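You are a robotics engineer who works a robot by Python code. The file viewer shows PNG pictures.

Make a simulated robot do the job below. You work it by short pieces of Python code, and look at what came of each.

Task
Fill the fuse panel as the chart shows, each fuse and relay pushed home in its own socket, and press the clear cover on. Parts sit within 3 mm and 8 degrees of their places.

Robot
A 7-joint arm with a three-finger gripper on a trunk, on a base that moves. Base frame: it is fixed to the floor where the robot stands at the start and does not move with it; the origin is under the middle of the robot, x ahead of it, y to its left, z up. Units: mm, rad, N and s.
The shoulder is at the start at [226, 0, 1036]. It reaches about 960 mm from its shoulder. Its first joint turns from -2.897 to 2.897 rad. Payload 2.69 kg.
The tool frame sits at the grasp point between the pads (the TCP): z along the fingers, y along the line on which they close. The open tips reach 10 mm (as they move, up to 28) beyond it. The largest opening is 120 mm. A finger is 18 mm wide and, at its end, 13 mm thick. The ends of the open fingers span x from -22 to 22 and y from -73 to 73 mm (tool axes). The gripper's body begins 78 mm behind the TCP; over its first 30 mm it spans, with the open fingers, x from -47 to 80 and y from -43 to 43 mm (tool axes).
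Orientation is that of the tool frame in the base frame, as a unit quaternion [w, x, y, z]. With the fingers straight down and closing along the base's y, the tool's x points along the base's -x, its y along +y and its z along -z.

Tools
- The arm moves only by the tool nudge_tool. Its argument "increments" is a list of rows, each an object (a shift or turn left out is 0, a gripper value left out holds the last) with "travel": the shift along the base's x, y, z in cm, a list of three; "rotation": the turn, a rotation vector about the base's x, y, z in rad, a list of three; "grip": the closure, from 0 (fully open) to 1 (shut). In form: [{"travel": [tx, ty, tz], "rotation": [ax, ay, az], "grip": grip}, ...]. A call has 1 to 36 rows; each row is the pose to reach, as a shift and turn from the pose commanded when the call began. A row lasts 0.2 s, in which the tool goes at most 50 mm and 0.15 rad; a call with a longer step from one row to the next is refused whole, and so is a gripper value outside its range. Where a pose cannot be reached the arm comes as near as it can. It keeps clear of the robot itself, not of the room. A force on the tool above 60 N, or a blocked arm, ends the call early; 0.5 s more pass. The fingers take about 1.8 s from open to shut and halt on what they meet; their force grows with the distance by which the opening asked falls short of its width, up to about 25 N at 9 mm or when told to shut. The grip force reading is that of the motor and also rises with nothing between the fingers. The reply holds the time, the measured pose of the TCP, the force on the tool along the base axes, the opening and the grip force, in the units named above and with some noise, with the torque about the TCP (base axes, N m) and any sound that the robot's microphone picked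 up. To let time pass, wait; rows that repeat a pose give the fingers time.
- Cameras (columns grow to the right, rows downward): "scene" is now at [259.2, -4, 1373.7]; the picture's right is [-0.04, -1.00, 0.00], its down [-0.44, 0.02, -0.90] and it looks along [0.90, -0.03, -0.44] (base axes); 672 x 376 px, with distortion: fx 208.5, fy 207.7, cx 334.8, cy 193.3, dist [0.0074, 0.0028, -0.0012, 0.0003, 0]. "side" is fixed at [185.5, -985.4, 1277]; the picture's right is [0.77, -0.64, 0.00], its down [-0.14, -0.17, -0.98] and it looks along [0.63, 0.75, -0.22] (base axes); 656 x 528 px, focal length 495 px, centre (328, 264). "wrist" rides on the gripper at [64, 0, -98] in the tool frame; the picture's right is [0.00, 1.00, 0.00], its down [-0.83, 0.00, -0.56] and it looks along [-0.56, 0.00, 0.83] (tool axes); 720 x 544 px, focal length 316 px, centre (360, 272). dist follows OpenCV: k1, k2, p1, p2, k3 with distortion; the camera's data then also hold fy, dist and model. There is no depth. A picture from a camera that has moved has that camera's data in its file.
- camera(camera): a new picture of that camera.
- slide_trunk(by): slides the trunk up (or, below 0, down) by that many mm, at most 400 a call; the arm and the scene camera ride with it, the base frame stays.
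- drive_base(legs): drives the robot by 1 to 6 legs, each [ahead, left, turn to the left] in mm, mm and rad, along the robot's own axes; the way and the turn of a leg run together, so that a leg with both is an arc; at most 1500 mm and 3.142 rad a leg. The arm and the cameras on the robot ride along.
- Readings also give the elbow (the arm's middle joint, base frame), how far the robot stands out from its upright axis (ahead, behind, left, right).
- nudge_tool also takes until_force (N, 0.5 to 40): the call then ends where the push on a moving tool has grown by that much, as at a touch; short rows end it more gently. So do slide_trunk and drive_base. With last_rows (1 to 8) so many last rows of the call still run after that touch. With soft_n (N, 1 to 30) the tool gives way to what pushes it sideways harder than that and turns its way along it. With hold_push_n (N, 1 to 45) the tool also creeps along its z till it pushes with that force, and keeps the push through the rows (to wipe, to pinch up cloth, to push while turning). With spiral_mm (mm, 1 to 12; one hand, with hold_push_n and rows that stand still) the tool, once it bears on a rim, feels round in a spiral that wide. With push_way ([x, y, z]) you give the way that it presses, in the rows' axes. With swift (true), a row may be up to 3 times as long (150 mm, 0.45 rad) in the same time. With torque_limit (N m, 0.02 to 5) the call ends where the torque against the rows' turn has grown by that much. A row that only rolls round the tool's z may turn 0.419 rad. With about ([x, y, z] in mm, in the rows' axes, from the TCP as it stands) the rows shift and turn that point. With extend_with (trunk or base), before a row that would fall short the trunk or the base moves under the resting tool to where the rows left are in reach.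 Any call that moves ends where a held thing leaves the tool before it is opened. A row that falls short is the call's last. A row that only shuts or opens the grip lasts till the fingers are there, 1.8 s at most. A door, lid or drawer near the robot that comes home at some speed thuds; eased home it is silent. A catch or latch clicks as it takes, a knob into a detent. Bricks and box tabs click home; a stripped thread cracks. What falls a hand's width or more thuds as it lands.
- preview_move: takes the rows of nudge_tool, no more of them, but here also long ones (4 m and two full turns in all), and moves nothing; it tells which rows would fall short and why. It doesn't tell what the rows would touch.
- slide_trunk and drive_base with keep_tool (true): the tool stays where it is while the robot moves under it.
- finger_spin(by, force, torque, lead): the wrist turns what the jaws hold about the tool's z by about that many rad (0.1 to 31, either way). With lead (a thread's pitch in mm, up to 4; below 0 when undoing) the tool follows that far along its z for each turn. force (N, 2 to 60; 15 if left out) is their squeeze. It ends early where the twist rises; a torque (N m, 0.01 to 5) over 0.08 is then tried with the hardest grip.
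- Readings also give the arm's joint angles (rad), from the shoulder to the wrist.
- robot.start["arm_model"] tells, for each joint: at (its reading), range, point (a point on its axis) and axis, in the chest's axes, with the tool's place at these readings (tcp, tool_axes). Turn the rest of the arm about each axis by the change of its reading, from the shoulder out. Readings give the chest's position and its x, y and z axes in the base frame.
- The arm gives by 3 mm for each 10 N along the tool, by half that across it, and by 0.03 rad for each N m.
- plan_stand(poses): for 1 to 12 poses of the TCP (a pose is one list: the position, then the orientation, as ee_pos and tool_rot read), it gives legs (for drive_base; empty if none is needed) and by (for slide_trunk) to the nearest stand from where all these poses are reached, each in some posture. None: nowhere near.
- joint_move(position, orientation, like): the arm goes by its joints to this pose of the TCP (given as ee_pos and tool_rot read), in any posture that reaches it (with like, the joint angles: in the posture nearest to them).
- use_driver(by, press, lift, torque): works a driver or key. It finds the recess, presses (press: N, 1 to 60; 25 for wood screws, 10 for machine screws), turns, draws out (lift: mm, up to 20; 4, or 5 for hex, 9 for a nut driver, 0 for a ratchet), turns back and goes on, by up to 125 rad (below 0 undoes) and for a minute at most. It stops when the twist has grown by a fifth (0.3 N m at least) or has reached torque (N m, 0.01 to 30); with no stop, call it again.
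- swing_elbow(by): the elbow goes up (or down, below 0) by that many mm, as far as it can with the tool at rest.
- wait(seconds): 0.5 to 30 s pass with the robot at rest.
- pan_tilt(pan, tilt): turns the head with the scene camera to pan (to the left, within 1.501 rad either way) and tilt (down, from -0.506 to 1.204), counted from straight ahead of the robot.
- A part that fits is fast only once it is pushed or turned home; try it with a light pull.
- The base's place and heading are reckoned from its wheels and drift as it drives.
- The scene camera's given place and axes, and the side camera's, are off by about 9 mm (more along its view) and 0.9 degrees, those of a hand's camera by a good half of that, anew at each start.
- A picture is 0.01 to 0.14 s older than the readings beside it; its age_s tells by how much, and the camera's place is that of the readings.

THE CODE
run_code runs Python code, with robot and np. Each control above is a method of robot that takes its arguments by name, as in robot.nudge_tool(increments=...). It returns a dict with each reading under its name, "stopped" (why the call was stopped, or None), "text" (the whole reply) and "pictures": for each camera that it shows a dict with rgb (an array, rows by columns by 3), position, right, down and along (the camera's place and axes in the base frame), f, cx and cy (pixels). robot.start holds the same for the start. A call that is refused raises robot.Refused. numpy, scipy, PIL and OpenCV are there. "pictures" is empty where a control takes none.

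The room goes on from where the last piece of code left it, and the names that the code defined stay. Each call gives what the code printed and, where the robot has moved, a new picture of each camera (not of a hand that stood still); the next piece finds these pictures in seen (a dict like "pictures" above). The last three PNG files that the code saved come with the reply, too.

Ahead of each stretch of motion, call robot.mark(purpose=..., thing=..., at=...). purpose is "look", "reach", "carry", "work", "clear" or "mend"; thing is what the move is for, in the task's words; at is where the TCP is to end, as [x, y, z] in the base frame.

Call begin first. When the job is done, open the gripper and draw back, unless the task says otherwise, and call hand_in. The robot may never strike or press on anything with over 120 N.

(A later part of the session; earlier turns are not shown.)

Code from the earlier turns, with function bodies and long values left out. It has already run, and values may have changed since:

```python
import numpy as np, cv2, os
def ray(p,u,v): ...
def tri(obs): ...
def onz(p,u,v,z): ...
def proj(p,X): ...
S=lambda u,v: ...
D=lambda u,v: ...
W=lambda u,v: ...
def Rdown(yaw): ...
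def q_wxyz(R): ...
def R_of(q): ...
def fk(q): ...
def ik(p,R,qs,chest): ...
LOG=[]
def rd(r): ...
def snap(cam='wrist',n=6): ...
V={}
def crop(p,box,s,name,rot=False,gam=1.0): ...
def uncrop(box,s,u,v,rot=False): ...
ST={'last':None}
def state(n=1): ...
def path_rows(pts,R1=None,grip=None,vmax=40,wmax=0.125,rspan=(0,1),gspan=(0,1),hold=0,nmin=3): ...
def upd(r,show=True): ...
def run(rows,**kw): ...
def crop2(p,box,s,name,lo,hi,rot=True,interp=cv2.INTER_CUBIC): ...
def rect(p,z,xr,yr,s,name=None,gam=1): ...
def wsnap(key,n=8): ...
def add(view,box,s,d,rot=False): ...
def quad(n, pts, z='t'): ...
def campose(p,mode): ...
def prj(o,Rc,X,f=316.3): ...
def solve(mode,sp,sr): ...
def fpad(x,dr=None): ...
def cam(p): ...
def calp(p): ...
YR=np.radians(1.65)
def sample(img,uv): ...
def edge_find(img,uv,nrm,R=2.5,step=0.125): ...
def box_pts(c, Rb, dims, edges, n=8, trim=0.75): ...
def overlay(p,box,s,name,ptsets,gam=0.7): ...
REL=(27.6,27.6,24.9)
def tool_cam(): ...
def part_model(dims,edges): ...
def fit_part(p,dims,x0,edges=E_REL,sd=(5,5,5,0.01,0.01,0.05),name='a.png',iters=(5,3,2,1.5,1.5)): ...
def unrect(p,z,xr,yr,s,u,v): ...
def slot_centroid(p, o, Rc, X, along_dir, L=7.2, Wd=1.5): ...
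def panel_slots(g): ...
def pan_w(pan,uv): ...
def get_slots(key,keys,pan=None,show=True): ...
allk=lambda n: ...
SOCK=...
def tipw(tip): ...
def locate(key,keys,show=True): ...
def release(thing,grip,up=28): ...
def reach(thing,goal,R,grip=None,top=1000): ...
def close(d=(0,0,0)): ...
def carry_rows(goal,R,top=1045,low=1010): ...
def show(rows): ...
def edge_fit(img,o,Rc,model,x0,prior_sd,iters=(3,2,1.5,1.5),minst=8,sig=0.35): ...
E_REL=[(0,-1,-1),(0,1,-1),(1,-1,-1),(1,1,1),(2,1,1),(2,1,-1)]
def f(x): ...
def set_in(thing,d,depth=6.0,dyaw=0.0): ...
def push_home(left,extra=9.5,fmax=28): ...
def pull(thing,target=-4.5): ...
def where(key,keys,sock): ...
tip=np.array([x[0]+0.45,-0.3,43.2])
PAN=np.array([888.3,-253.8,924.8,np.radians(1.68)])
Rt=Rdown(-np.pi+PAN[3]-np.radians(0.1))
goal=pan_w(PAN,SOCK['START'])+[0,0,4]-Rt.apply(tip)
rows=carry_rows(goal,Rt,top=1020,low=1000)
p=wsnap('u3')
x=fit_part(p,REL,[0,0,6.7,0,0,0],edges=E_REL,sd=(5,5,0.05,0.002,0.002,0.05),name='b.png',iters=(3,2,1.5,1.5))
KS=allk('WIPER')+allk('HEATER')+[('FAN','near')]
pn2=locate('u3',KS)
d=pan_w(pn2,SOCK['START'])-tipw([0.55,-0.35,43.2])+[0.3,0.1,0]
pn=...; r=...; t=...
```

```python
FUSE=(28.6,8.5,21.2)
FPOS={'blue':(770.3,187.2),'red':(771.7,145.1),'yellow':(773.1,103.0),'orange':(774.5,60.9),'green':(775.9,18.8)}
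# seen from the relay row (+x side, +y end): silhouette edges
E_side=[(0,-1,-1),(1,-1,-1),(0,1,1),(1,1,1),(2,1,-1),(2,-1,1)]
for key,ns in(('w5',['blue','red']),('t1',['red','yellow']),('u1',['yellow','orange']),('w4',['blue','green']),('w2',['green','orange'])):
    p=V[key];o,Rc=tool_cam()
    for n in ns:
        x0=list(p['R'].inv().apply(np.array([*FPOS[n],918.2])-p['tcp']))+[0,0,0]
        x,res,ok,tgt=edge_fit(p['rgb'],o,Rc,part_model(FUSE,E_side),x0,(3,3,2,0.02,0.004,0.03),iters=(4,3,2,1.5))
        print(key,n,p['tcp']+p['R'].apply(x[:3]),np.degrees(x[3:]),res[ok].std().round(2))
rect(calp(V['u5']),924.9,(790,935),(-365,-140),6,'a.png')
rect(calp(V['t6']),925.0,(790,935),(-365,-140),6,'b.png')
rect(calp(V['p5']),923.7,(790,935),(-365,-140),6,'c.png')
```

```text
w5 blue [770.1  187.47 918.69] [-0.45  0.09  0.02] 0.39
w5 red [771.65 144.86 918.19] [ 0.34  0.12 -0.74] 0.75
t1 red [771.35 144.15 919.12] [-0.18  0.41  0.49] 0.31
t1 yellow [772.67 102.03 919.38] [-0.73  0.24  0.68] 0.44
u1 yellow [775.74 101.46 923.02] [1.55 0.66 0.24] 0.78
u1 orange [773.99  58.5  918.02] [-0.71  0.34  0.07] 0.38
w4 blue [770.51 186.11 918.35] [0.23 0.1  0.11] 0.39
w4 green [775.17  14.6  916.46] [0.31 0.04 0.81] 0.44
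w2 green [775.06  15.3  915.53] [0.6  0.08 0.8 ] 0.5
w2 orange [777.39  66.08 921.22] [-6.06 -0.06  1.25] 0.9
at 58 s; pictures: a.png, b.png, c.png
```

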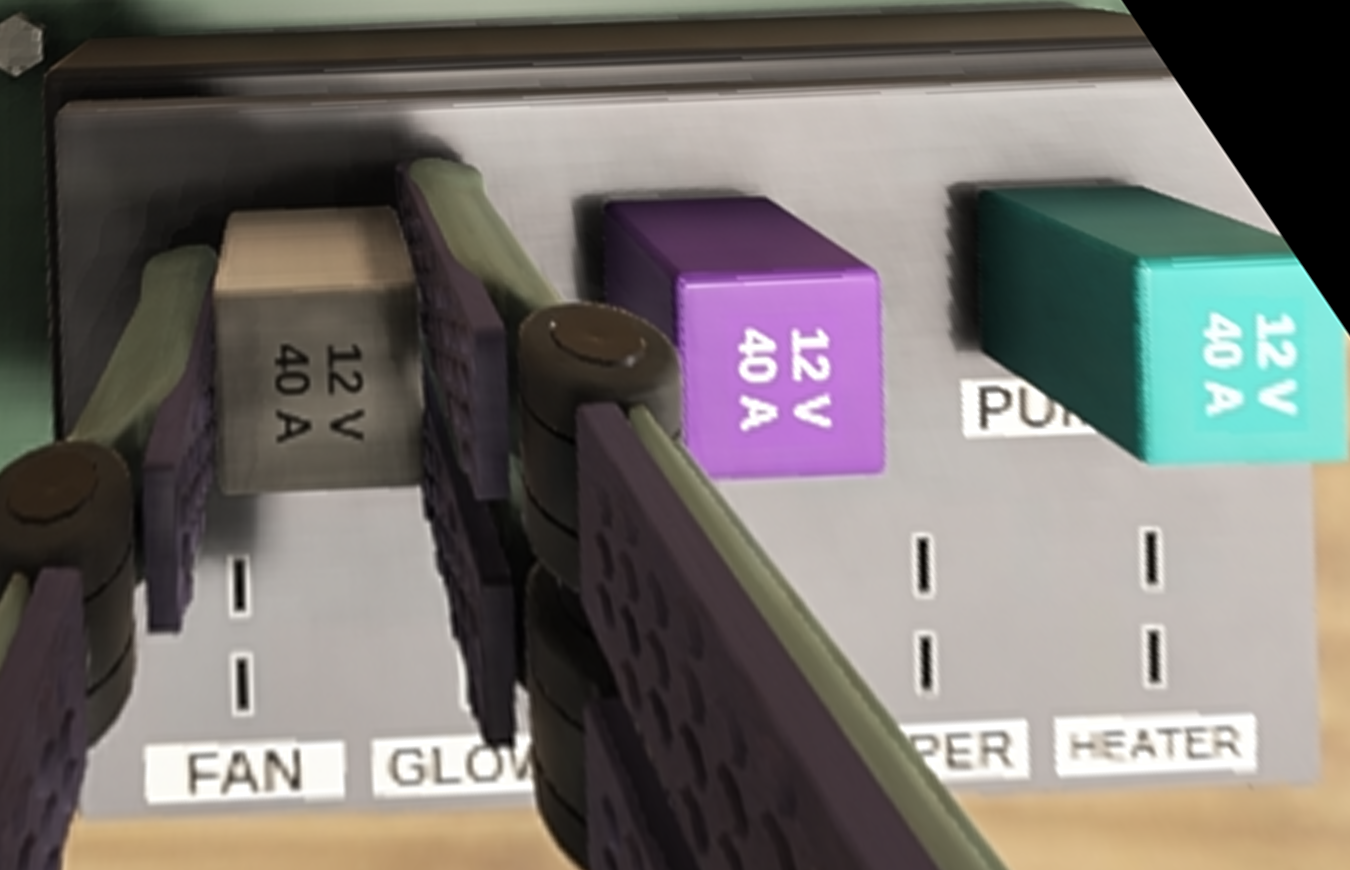

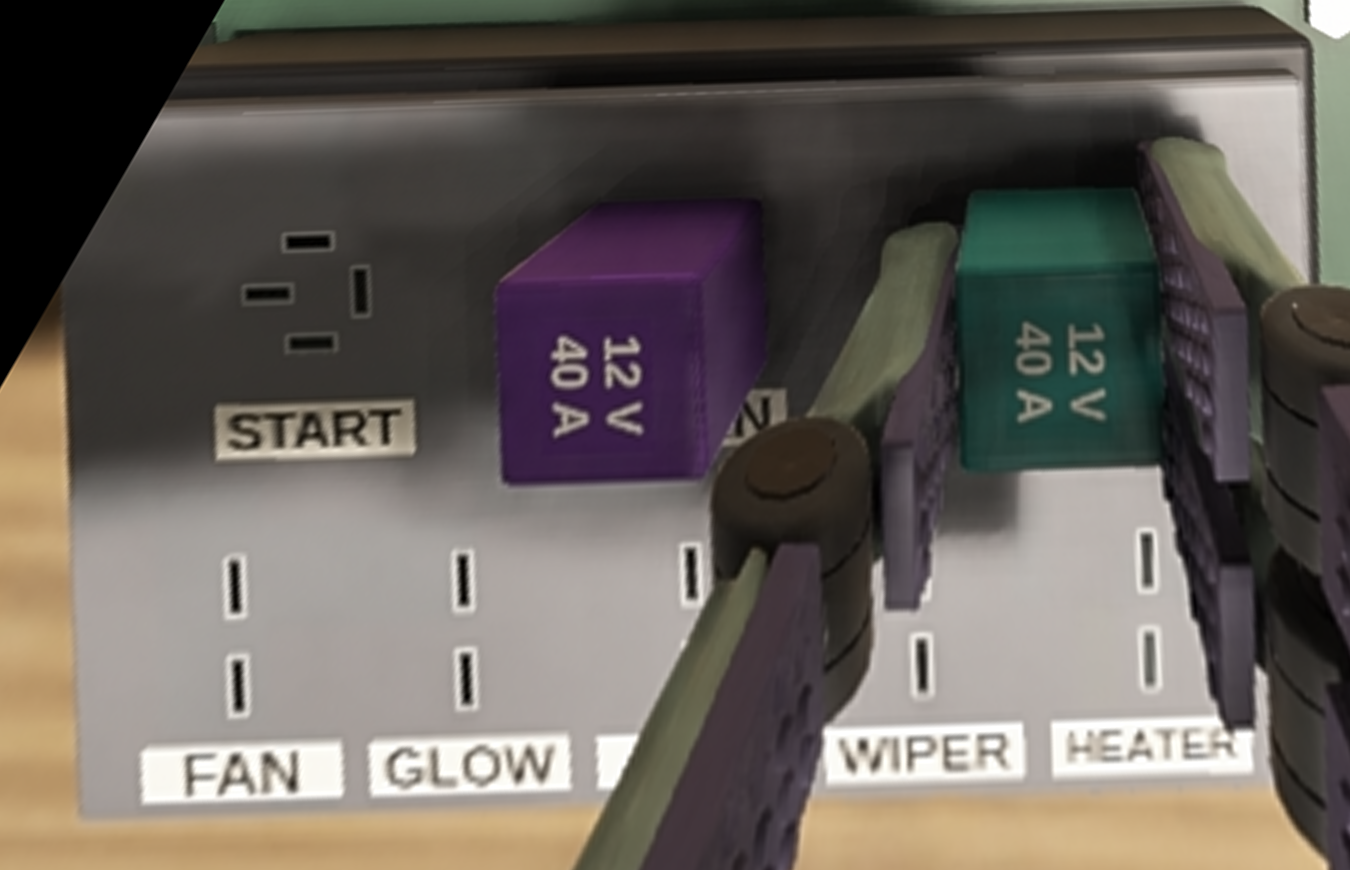

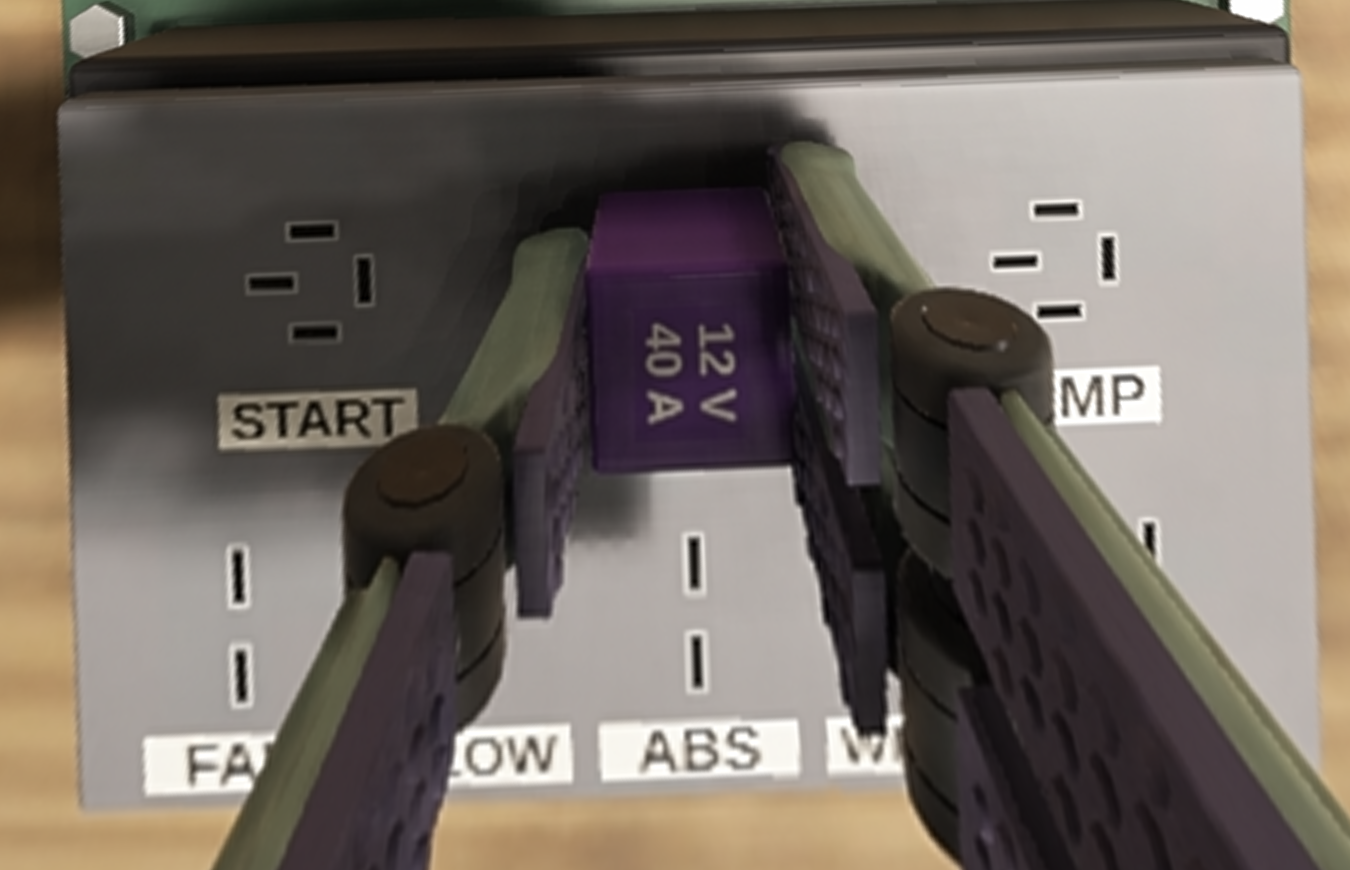

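```python
z0=ST['pos'][2];r=pull("white relay")
assert ST['pos'][2]-z0<2 and r['ft_force'][2]<-1
release("white START relay",0.65,up=30)
ST['cmd']=np.array([np.mean([l['ee_pos'][0] for l in LOG[-4:]]),np.mean([l['ee_pos'][1] for l in LOG[-4:]]),ST['pos'][2]])
def run(rows,**kw):
    r=robot.nudge_tool(increments=rows,**kw)
    g=[x['grip'] for x in rows if 'grip' in x]
    if g: ST['grip']=g[-1]
    est=np.array(r['ee_pos'])-[0,0,r['ft_force'][2]/2.19 if abs(r['ft_force'][2])>2 else 0]
    c=ST['cmd']+10*np.array(rows[-1].get('travel',[0,0,0]),float)
    if r['stopped']: c[2]=est[2]
    ST['cmd']=c+np.array([0.25,0.25,0.35])*(est-c)
    return upd(r)
_pr=path_rows
def path_rows(*a,**k):
    m=ST['pos'];ST['pos']=ST['cmd'].copy()
    try: return _pr(*a,**k)
    finally: ST['pos']=m
FPOS={'blue':(770.3,186.8),'red':(771.6,144.5),'yellow':(773,102.2),'orange':(774.3,60),'green':(775.5,18)}
rows=reach("green 30 fuse (ABS)",[*FPOS['green'],929.5],Rdown(-np.pi/2+YR-0.003),grip=0.8,top=995);show(rows)
r=run(rows);print(r['joint angles'],r['elbow'])
p=wsnap('g1')
E_F=[(0,-1,-1),(0,1,-1),(1,-1,-1),(1,1,1),(2,1,1),(2,1,-1)]
x=fit_part(p,FUSE,list(p['R'].inv().apply(np.array([*FPOS['green'],918.4])-p['tcp']))+[0,0,0],edges=E_F,sd=(5,5,1.5,0.02,0.003,0.05),iters=(5,3,2,1.5,1.5));print(p['tcp']+p['R'].apply(x[:3]))
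```

```text
t 58.3 stop None pos [886.4, -192.8, 956.3] yaw/tilt deg [-178.4     0.23    0.23] F [0.3, 0.3, -8.1] T [0.02, -0.05, 0.0] w 28.0 gf 24.6 {}
rose by 0.0
t 60.4 stop None pos [886.3, -192.1, 988.7] yaw/tilt deg [-178.51    0.23    0.23] F [0.5, -0.2, 0.6] T [-0.01, 0.03, 0.01] w 42.1 gf 0.2 {}
[[ 886.  883.  878.  871.  863.  853.  844.  834.  825.  816.  806.  797.  788.  780.  776.  775.  775.  775.  775.]
 [-191. -186. -177. -164. -147. -130. -112.  -94.  -76.  -59.  -41.  -23.   -6.    9.   17.   18.   19.   19.   19.]
 [ 990.  993.  995.  997.  999. 1000. 1001. 1001. 1001. 1000.  998.  995.  989.  979.  963.  949.  938.  932.  930.]]
t 64.5 stop None pos [774.4, 18.2, 929.7] yaw/tilt deg [-88.54  -0.24   0.25] F [-0.7, -0.5, -0.1] T [-0.01, -0.01, -0.04] w 24.4 gf 0.1 {}
[-1.518, 1.813, 1.232, 2.395, -1.977, -1.613, 0.616] [532.7, 285.8, 1134.6]
top centre in tool [ 0.63 -0.24 10.31] rot deg [-1.05 -0.03 -1.37] edge res [ 0.02  0.13  0.06 -0.25 -1.06  0.51] rms 0.58
[774.19  18.87 919.39]
at 65 s; pictures: scene, wrist, side, a.png
```

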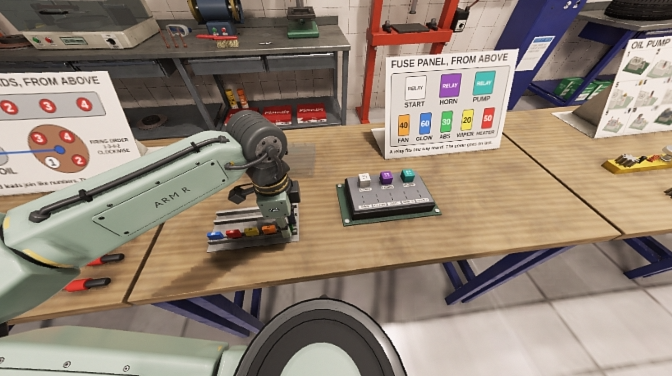

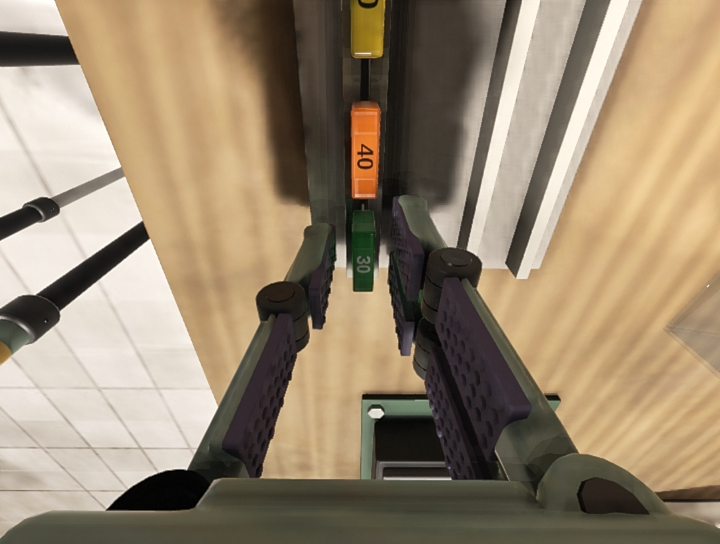

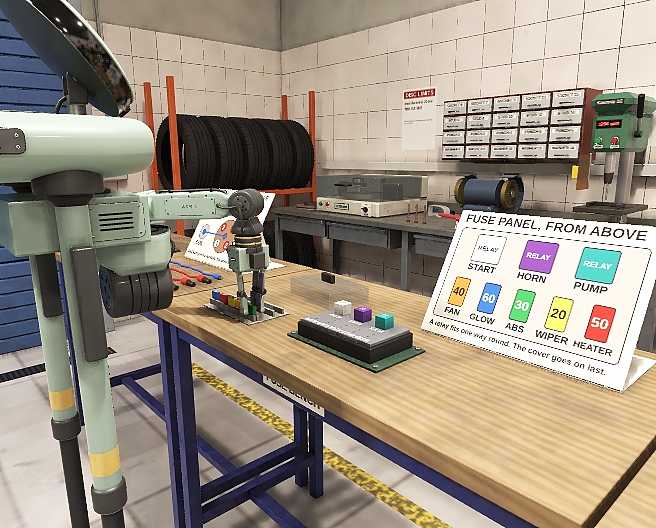

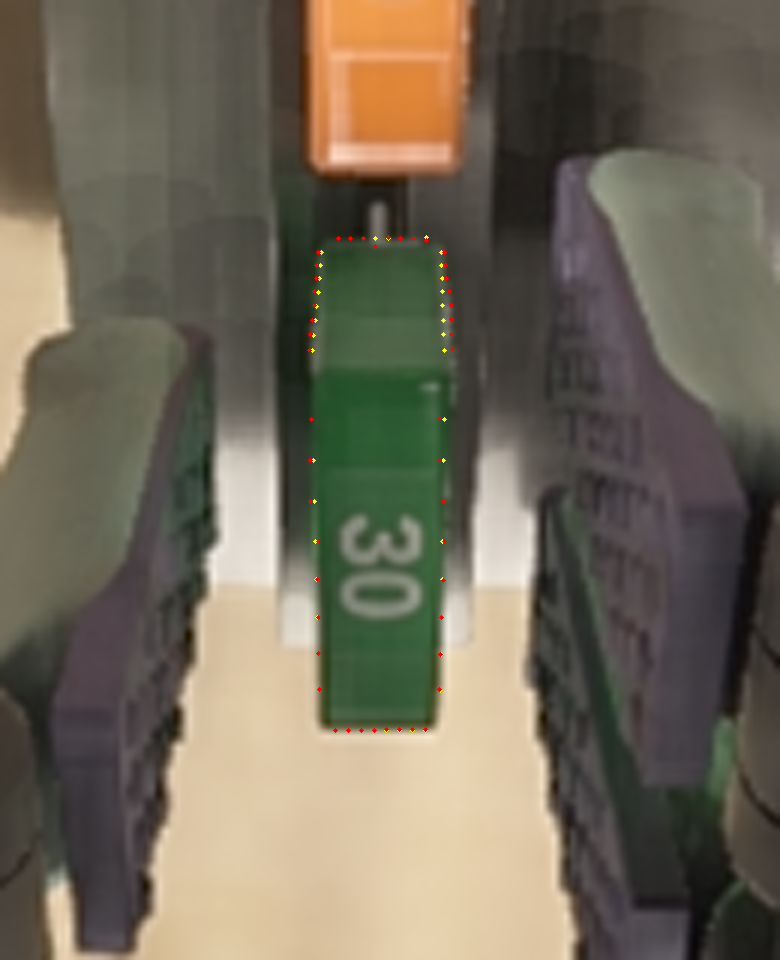

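```python
r=close()
assert 6<r['grip_width']<11
p=wsnap('g2');x=fit_part(p,FUSE,[0.6,-0.2,10.5,0,0,0],edges=E_F,sd=(5,5,0.05,0.005,0.002,0.02),name=None,iters=(3,2,1.5,1.5))
tip=np.array([x[0]+0.3,-0.3,44.6])
PAN=np.array([888.5,-253.9,924.9,np.radians(1.70)])
Rt=Rdown(-np.pi+PAN[3])
goal=pan_w(PAN,SOCK['ABS'])+[0,0,4.5]-Rt.apply(tip);print(goal)
robot.mark(purpose="carry",thing="green 30 fuse to the ABS socket",at=goal.round(1).tolist())
rows=carry_rows(goal,Rt,top=1015,low=1000);show(rows)
r=run(rows)
p=wsnap('g3');x=fit_part(p,FUSE,[0.6,-0.2,10.5,0,0,0],edges=E_F,sd=(5,5,0.05,0.005,0.002,0.02),name='b.png',iters=(3,2,1.5,1.5))
crop(p,(340,190,385,235),20,'a.png',gam=0.6)
```

```text
t 65.5 stop None pos [774.4, 18.2, 929.7] yaw/tilt deg [-88.54  -0.24   0.25] F [-0.9, 0.0, 0.6] T [-0.01, 0.02, 0.01] w 9.5 gf 24.9 {'mean force': [0.1, -0.07, -0.14]}
top centre in tool [ 0.51 -0.13 10.51] rot deg [ 0.4  -0.02 -2.04] edge res [ 0.11 -0.43  0.1  -0.31  0.06  0.06] rms 0.59
[ 830.78 -255.91  974.  ]
[[ 774.  774.  774.  775.  778.  782.  787.  791.  796.  800.  805.  810.  814.  819.  823.  827.  830.  830.  830.  830.]
 [  18.   18.   17.   12.   -3.  -23.  -44.  -66.  -88. -111. -133. -156. -178. -201. -223. -243. -254. -256. -256. -256.]
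 [ 932.  939.  950.  965.  980.  990.  997. 1002. 1006. 1009. 1011. 1012. 1013. 1012. 1010. 1005.  995.  983.  976.  974.]]
t 70.0 stop None pos [830.6, -255.2, 972.4] yaw/tilt deg [-178.05    0.46   -0.12] F [-0.4, 1.0, -0.8] T [0.03, 0.0, 0.01] w 9.5 gf 24.9 {}
top centre in tool [ 0.38 -0.33 10.51] rot deg [ 0.09 -0.03 -0.25] edge res [ 0.49 -0.69  0.3  -0.73 -0.42  0.56] rms 0.67
at 70 s; pictures: scene, wrist, side, b.png, a.png
```

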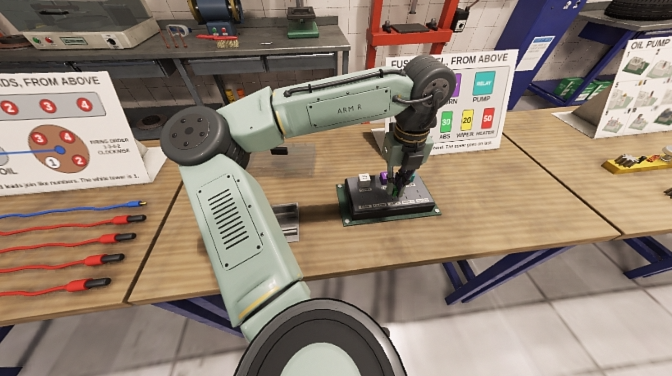

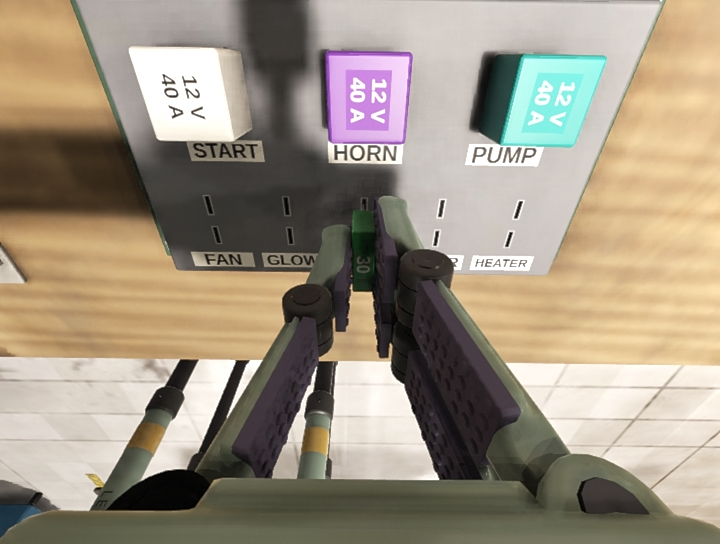

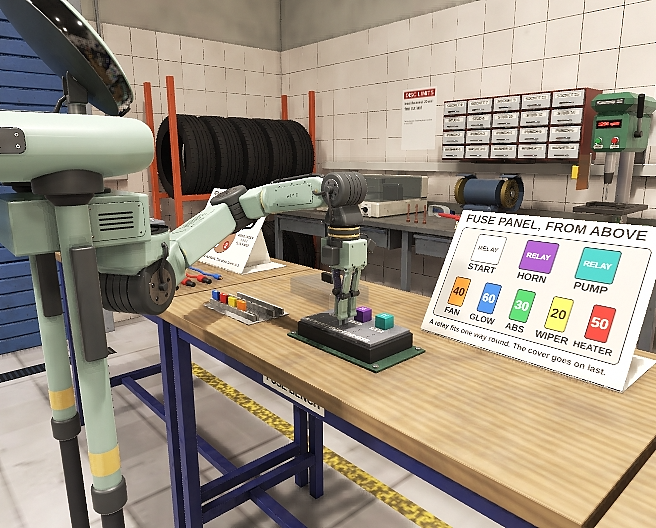

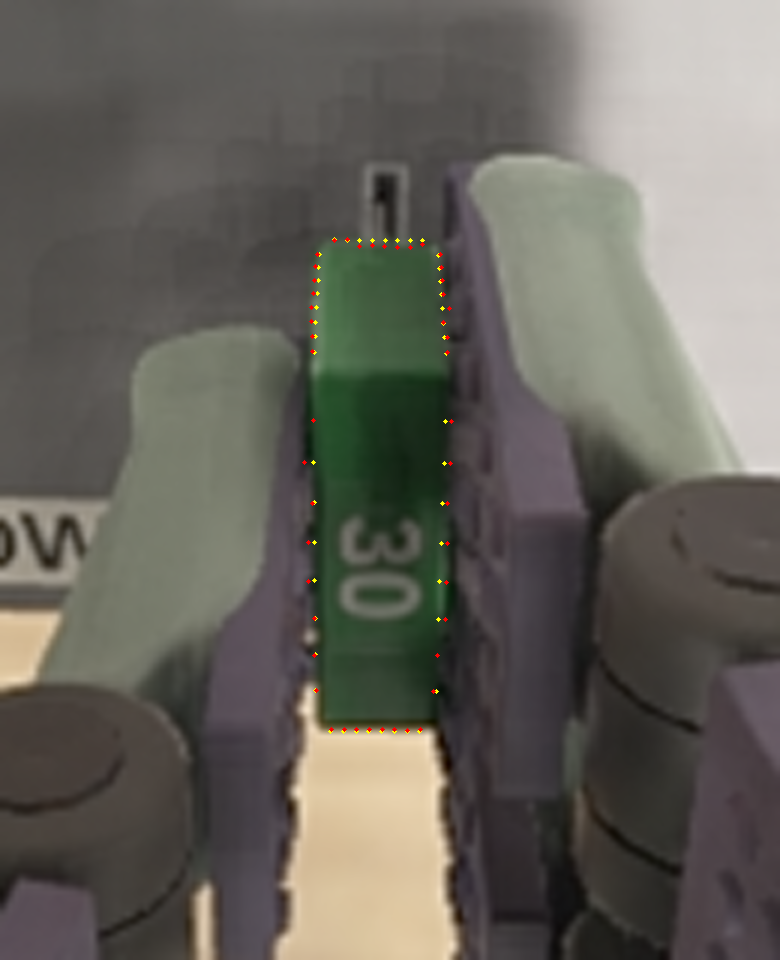

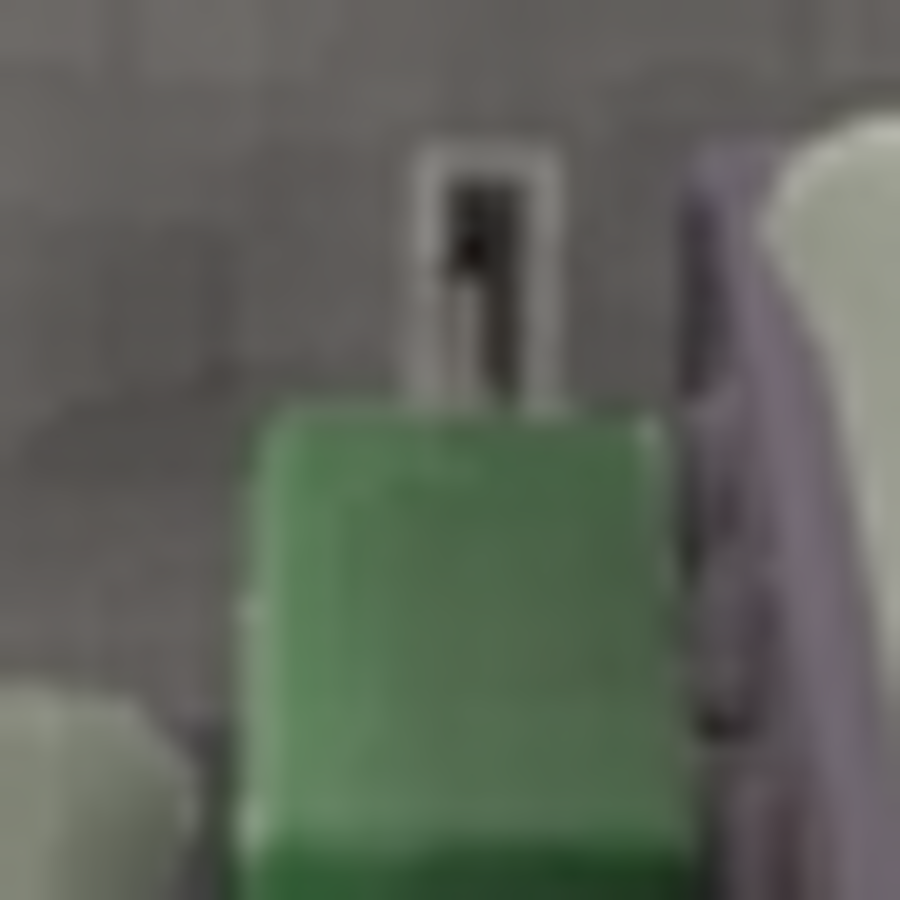

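```python
KG=allk('FAN')+allk('GLOW')+allk('WIPER')+allk('HEATER')
pn=locate('g3',KG);t=ST['R'].inv().apply(pan_w(pn,SOCK['ABS'])-ST['pos']);print('socket in tool',t)
o,Rc=tool_cam()
def tool_pt(u,v,z):
    d=Rc@[(u-360)/316.3,(v-272)/316.3,1];return o+d*(z-o[2])/d[2]
print('blade tip near corner',tool_pt(340+462/20,190+277/20,44.6),'slot end',tool_pt(340+485/20,190+178/20,t[2]))
print(pan_w(pn,SOCK['ABS'])-tipw([0.6,-0.3,44.6]))
```

```text
panel [ 887.75 -253.77  923.42] 1.7 res px [-0.02 -0.31  0.05  0.12  0.01 -0.03 -0.01  0.19  0.   -0.15 -0.03  0.1   0.03 -0.12 -0.03  0.15]
socket in tool [ 0.61  0.18 48.98]
blade tip near corner [12.44 -0.36 44.6 ] slot end [13.24  0.2  48.98]
[-0.01 -0.49 -4.38]
at 70 s; pictures: none, as the robot has not moved
```

```python
d=pan_w(pn,SOCK['ABS'])-tipw([0.35,-0.36,44.6])+[0.2,0,0];print(d)
dep=set_in("green 30 fuse in the ABS socket",d,depth=5.5)
pn,t=where('g4',KG,'ABS')
if t[2]<42:
    r=push_home(t[2]-32,extra=8.5)
    pn,t=where('g5',KG,'ABS')
    fit_part(V['g5'],FUSE,[0.6,-0.2,10.5,0,0,0],edges=E_F,sd=(5,5,0.05,0.005,0.002,0.02),name='b.png',iters=(3,2,1.5,1.5))
```

```text
[ 0.44 -0.54 -4.38]
t 71.5 stop None pos [831.0, -255.6, 965.2] yaw/tilt deg [-178.05    0.34   -0.12] F [0.8, -0.1, 4.4] T [0.01, -0.03, -0.04] w 9.5 gf 24.9 {}
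below the surface by 2.8
panel [ 887.96 -253.51  924.69] 1.76 res px [-0.02 -0.27  0.08  0.22 -0.04  0.04 -0.06  0.03 -0.07 -0.11  1.01 -3.92 -0.06  0.15  0.03  0.09]
socket in tool [ 0.3  -0.42 40.51]
t 73.1 stop None pos [832.0, -256.8, 956.9] yaw/tilt deg [-178.17   -0.12   -0.23] F [0.7, 1.7, 21.5] T [0.03, -0.06, -0.07] w 9.5 gf 25.0 {'heard': 'snap'}
panel [ 889.34 -254.84  925.21] 1.72 res px [ 0.01 -0.38  0.07  0.05  0.02 -0.02  0.02  0.2  -0.04 -0.23 -0.99  5.66  0.04 -0.19  0.04  0.13]
socket in tool [ 0.37 -0.36 31.69]
top centre in tool [ 0.32 -0.36 10.52] rot deg [ 0.18 -0.02 -1.02] edge res [-0.4  -0.04  0.17 -0.33  0.25 -0.07] rms 0.48
at 73 s; pictures: scene, wrist, side, b.png
```

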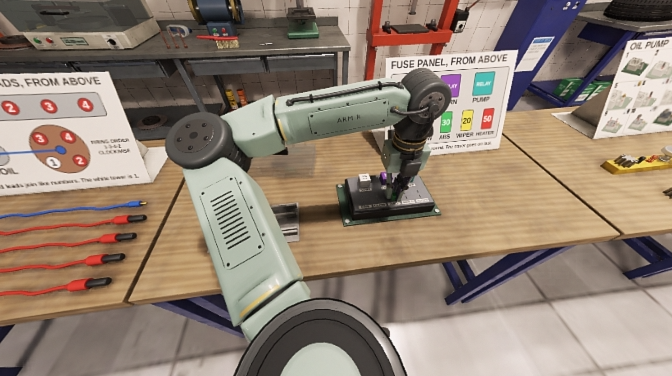

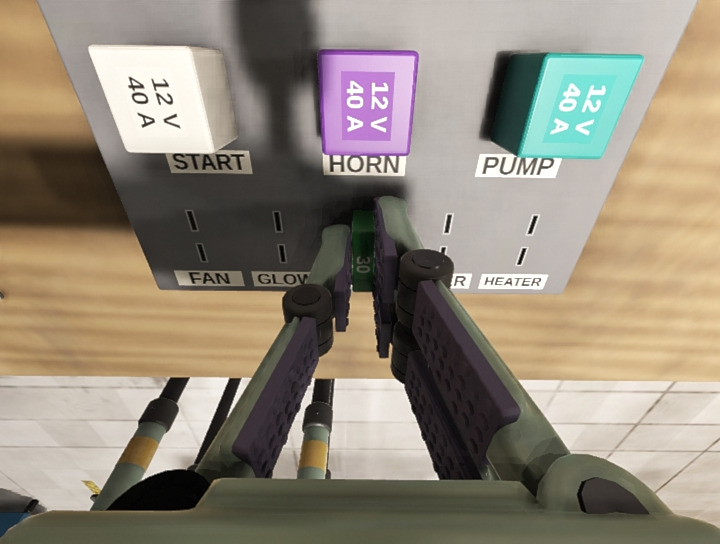

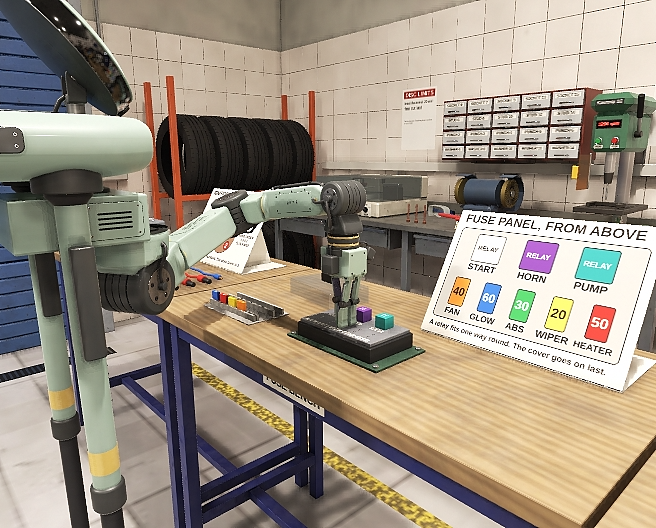

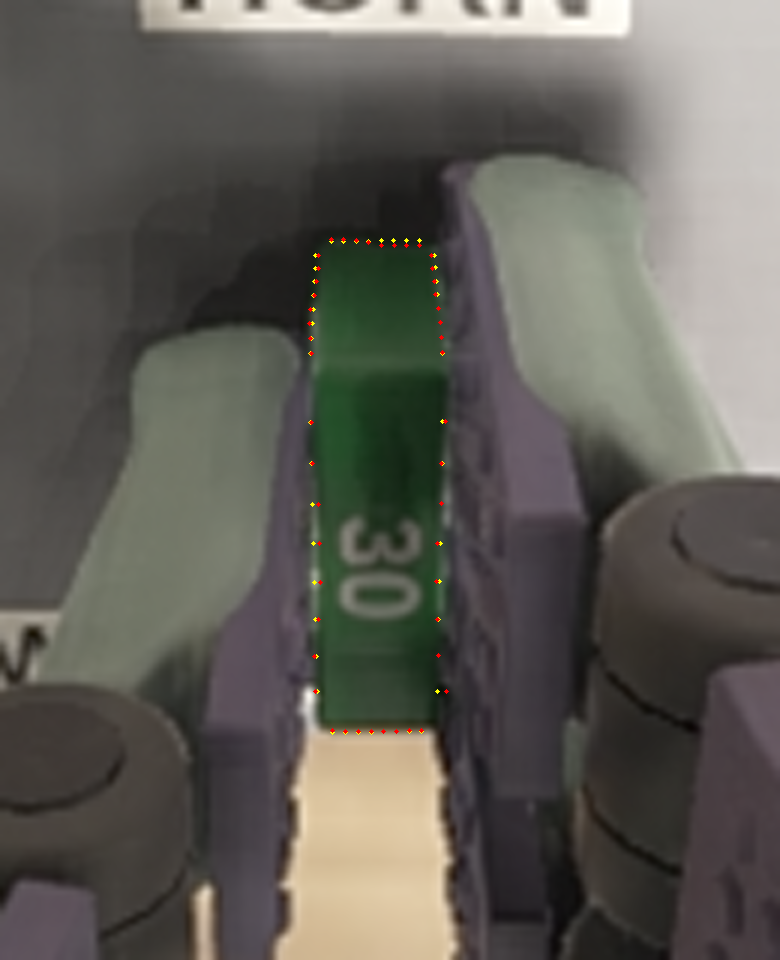

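```python
def finish_and_next(done,nxt,label,top=1000):
    z0=ST['pos'][2];r=pull(done,target=-3.5)
    assert ST['pos'][2]-z0<2.5 and r['ft_force'][2]<-1
    release(done,0.83,up=27)
    rows=reach(label,[*FPOS[nxt],929.5],Rdown(-np.pi/2+YR-0.003),grip=0.8,top=top)
    r=run(rows);print(r['joint angles'],r['elbow'])
    p=wsnap(nxt+'1')
    x=fit_part(p,FUSE,list(p['R'].inv().apply(np.array([*FPOS[nxt],918.8])-p['tcp']))+[0,0,0],edges=E_F,sd=(5,5,1.0,0.02,0.003,0.05),iters=(5,3,2,1.5,1.5));print(p['tcp']+p['R'].apply(x[:3]))
    return x
x=finish_and_next("green 30 fuse","orange","orange 40 fuse (FAN)")
```

```text
t 73.9 stop None pos [832.2, -256.9, 957.0] yaw/tilt deg [-178.17    0.23   -0.12] F [0.6, 0.0, -3.7] T [-0.04, -0.05, 0.0] w 9.5 gf 24.4 {}
rose by 0.1
t 75.7 stop None pos [831.3, -254.0, 985.2] yaw/tilt deg [-178.17    0.11   -0.23] F [-0.3, -0.1, 0.4] T [0.0, -0.02, -0.03] w 20.0 gf 0.0 {}
t 79.8 stop None pos [774.0, 60.4, 930.0] yaw/tilt deg [-88.7    0.16  -0.16] F [1.0, 0.0, -1.3] T [0.01, 0.0, -0.01] w 23.5 gf 0.1 {}
[-1.599, 1.737, 1.22, 2.354, -1.943, -1.695, 0.74] [506.8, 297.9, 1107.0]
top centre in tool [ 0.77  0.59 11.45] rot deg [-1.84 -0.02 -0.39] edge res [ 0.33 -0.06  0.07 -0.1  -0.09  0.17] rms 0.48
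[774.54  61.15 918.55]
at 80 s; pictures: scene, wrist, side, a.png
```

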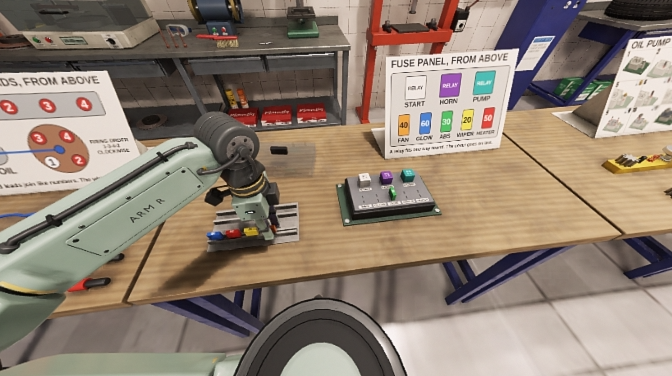

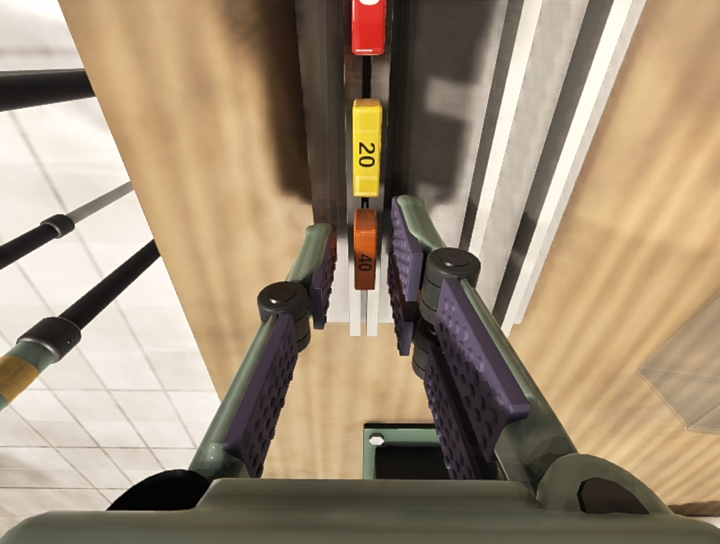

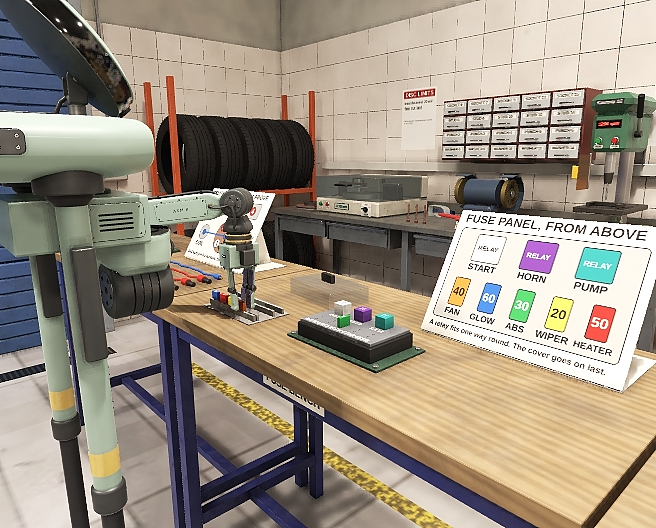

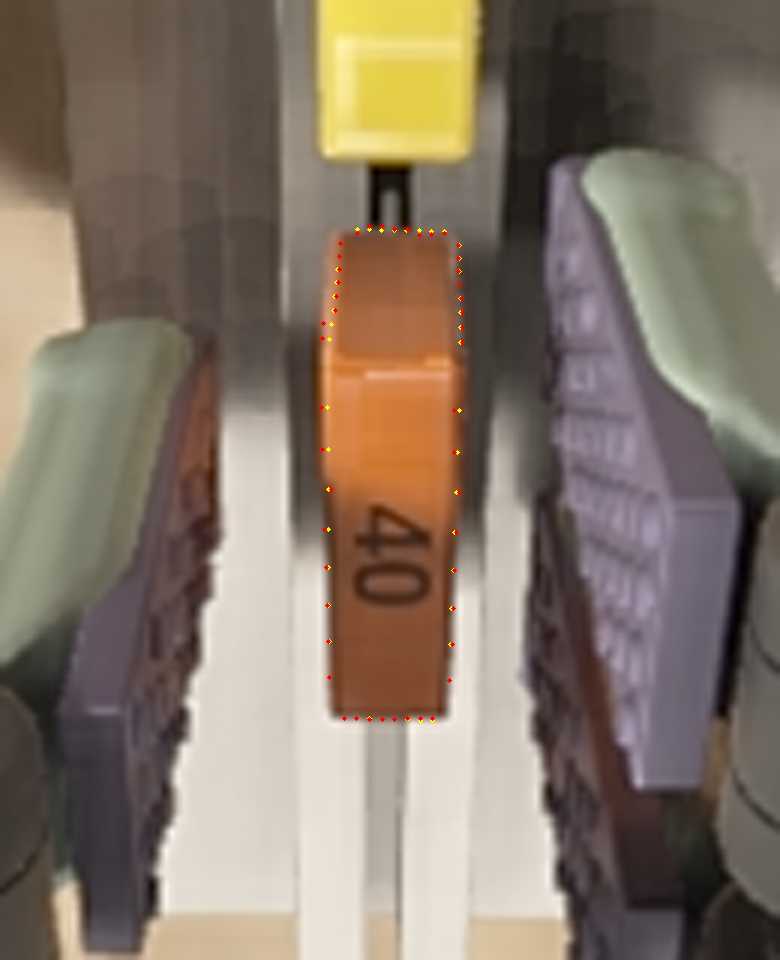

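```python
# --- rack rails give the height of the hand over the rack
def rail_lines(key,guess):
    p=V[key];o,Rc=cam(p);img=p['rgb'];out=[]
    for (u0,v0),(u1,v1) in guess:
        uv=np.linspace([u0,v0],[u1,v1],12);d=np.array([u1-u0,v1-v0],float);d/=np.linalg.norm(d);nr=np.tile([-d[1],d[0]],(12,1))
        for R in(5,2):
            off,st=edge_find(img,uv,nr,R);uv=uv+np.polyval(np.polyfit(np.arange(12),off,1),np.arange(12))[:,None]*nr
        out.append(uv)
    return out
crop(V['g1'],(440,0,680,290),3.5,'a.png')
# --- labels
LAB={'START':(-23.3,62),'HORN':(-23.3,0),'PUMP':(-23.3,-62)};LAB.update({k:(-88.3,SOCK[k][1]) for k in('FAN','GLOW','ABS','WIPER','HEATER')})
def lab_model(sel,geo):
    ur,uf,hr,hf,wr,wf=geo
    def m(pan):
        c,s=np.cos(pan[3]),np.sin(pan[3]);eu=np.array([c,s,0]);ev=np.array([-s,c,0]);Pp=[];Dd=[]
        for n,es in sel.items():
            rel=n in('START','HORN','PUMP');u,h,w=(ur,hr,wr) if rel else(uf,hf,wf);v=LAB[n][1]
            for e in es:
                if e in'tb':
                    for t in np.linspace(-0.8,0.8,6): Pp.append(pan_w(pan,(u+(h/2 if e=='t' else -h/2),v+t*w/2)));Dd.append(ev)
                else:
                    for t in np.linspace(-0.6,0.6,6): Pp.append(pan_w(pan,(u+t*h/2,v+(w/2 if e=='l' else -w/2))));Dd.append(eu)
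        return np.array(Pp),np.array(Dd)
    return m
KG2=[k for k in KG if k!=('WIPER','near')]
GEO=[]
for key in('g3','g4','g5'):
    pn=locate(key,KG2,show=False);o,Rc=cam(V[key]);sel={'START':'blr','HORN':'blr','PUMP':'blr','FAN':'tblr','HEATER':'tblr'}
    x_,res,ok,tgt=edge_fit(V[key]['rgb'],o,Rc,lambda g:lab_model(sel,g)(pn),[-23.3,-88.3,9.5,9.5,33.5,33.5],(5,5,0.3,5,5,5),iters=(4,2,1.5,1));print(key,x_,res.std());GEO.append(x_)
GEO=np.mean(GEO,0)
overlay(V[key],(120,130,600,310),3,'b.png',[(prj(o,Rc,lab_model(sel,GEO)(pn)[0]),(255,0,0))])
def locate2(key,sel,show=True,name=None):
    p=V[key];o,Rc=cam(p);m=lab_model(sel,GEO)
    x,res,ok,tgt=edge_fit(p['rgb'],o,Rc,m,PAN,(3,3,3,0.01),iters=(5,3,1.5,1,1))
    if show:print('panel by labels',x[:3],np.degrees(x[3]).round(2),'rms',res.std().round(2))
    if name:overlay(p,(0,110,720,330),2,name,[(prj(o,Rc,m(x)[0]),(255,0,0))])
    return x
for key in('g3','g4','g5'): locate(key,KG2,show=True);locate2(key,sel)
```

```text
g3 [-22.83 -89.12   9.5    9.09  33.25  32.92] 0.38207080431443047
g4 [-22.78 -89.05   9.5    9.13  33.26  33.25] 0.345090033930273
g5 [-22.86 -90.18   9.5   11.35  33.25  32.91] 0.343510358961112
panel [ 887.74 -253.78  923.42] 1.69 res px [-0.03 -0.3   0.04  0.12  0.01 -0.01 -0.01  0.21  0.   -0.11  0.02 -0.07 -0.04  0.19]
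panel by labels [ 887.71 -253.74  923.38] 1.75 rms 0.39
panel [ 887.98 -253.5   924.69] 1.77 res px [-0.01 -0.27  0.1   0.21 -0.03  0.02 -0.05  0.01 -0.05 -0.17 -0.02  0.08  0.07  0.03]
panel by labels [ 888.01 -253.53  924.67] 1.79 rms 0.42
panel [ 889.32 -254.86  925.22] 1.7 res px [-0.01 -0.37  0.05  0.06  0.01  0.02  0.01  0.24 -0.06 -0.14  0.01 -0.08 -0.01  0.24]
panel by labels [ 889.31 -254.85  925.26] 1.71 rms 0.42
at 80 s; pictures: a.png, b.png
```

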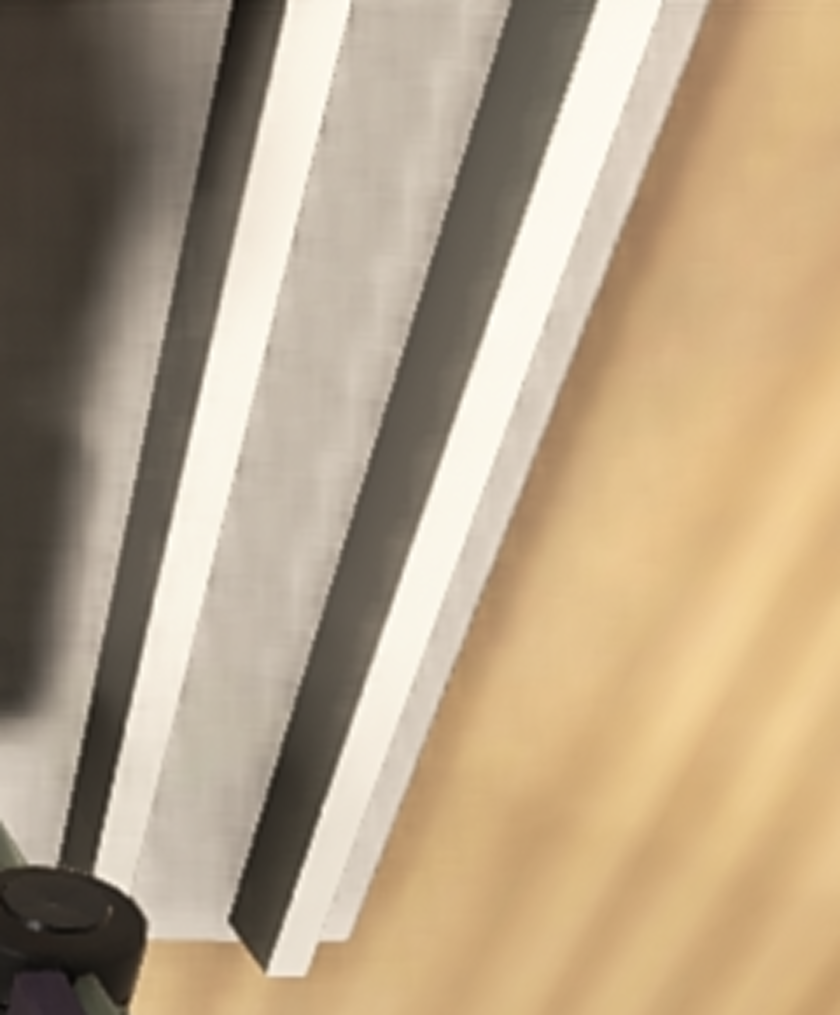

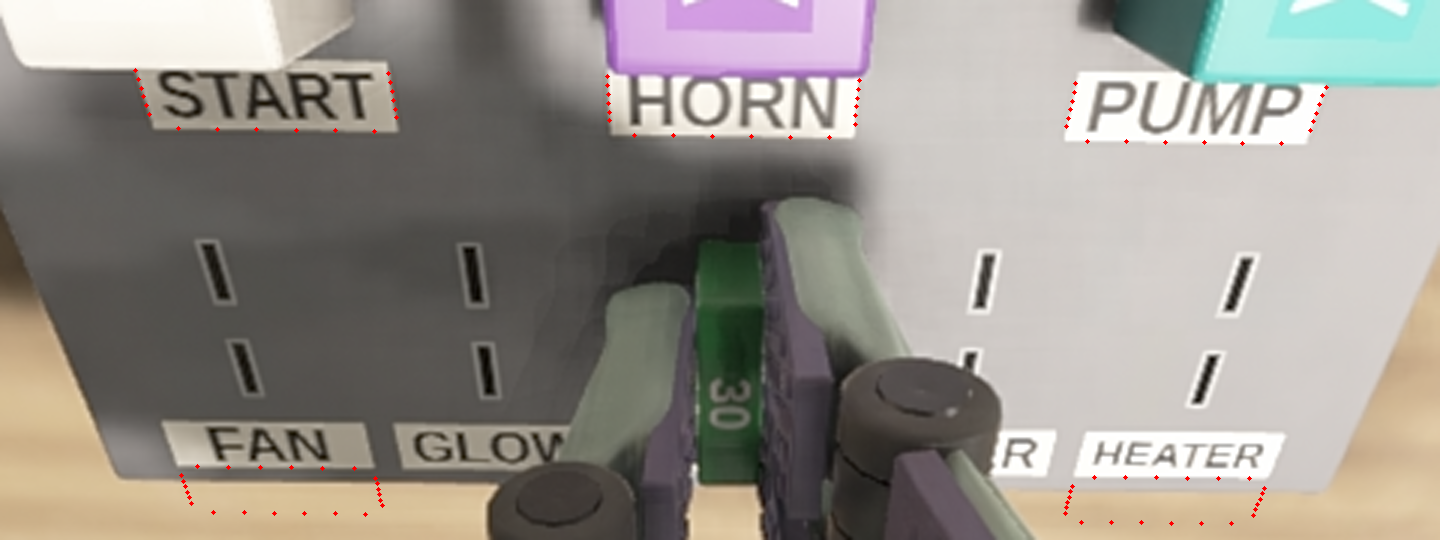

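```python
GEO=[]
for key in('g3','g4','g5'):
    pn=locate(key,KG2,show=False);o,Rc=cam(V[key])
    x_,res,ok,tgt=edge_fit(V[key]['rgb'],o,Rc,lambda g:lab_model(sel,g)(pn),[-22.8,-79.8,9.5,9.5,33.3,33.3],(5,5,0.3,5,5,5),iters=(2,1.5,1));print(key,x_,res.std());GEO.append(x_)
GEO=np.mean(GEO,0)
for key in('g3','g4','g5'): print(locate(key,KG2,show=False));locate2(key,sel,name='b.png')
def rack_z(key,yf):
    # distance in the tool frame from the fuse row to the far relay rail fixes the depth
    p=V[key];L=rail_lines(key,[((440+570/3.5,20),(440+375/3.5,180))])[0]
    o,Rc=cam(p);pts=[]
    for u,v in L:
        d=Rc@[(u-360)/316.3,(v-272)/316.3,1];pts.append(d/-d[2])
    pts=np.array(pts);n=np.array([np.cos(YR),np.sin(YR),0])
    return (pts@n).mean(),((p['tcp']+p['R'].apply([0,yf,30])-o)@n),(o-p['tcp'])[2],np.polyfit(pts[:,1],pts@n,1)[0]
a=rack_z('g1',-0.3);print(a)
h=a[2]+31.7;DR=h*a[0]-a[1];print('rail offset',DR)
def fuse_z(key,yf):
    a=rack_z(key,yf);return (DR+a[1])/a[0]-a[2]-21.2
print(fuse_z('orange1',0.6),rack_z('orange1',0.6))
```

```text
g3 [-22.83 -79.89   9.5    9.38  33.25  33.33] 0.13483140007285718
g4 [-22.78 -79.81   9.5    9.35  33.26  33.28] 0.15965762554360607
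g5 [-22.86 -79.85   9.5    9.31  33.25  33.25] 0.1640624837881101
[ 887.74 -253.78  923.42    0.03]
panel by labels [ 887.7  -253.73  923.37] 1.74 rms 0.11
[ 887.98 -253.5   924.69    0.03]
panel by labels [ 887.99 -253.51  924.61] 1.77 rms 0.15
[ 889.32 -254.86  925.22    0.03]
panel by labels [ 889.26 -254.84  925.14] 1.72 rms 0.15
(np.float64(0.603603145140094), np.float64(1.7735808575388534), np.float64(98.27763236984038), np.float64(0.0020114087533778567))
rail offset 76.68132683875967
10.940062850428877 (np.float64(0.6020704426577171), np.float64(1.5593684305427917), np.float64(97.81266315273592), np.float64(-0.00056831148960154))
at 80 s; pictures: b.png
```

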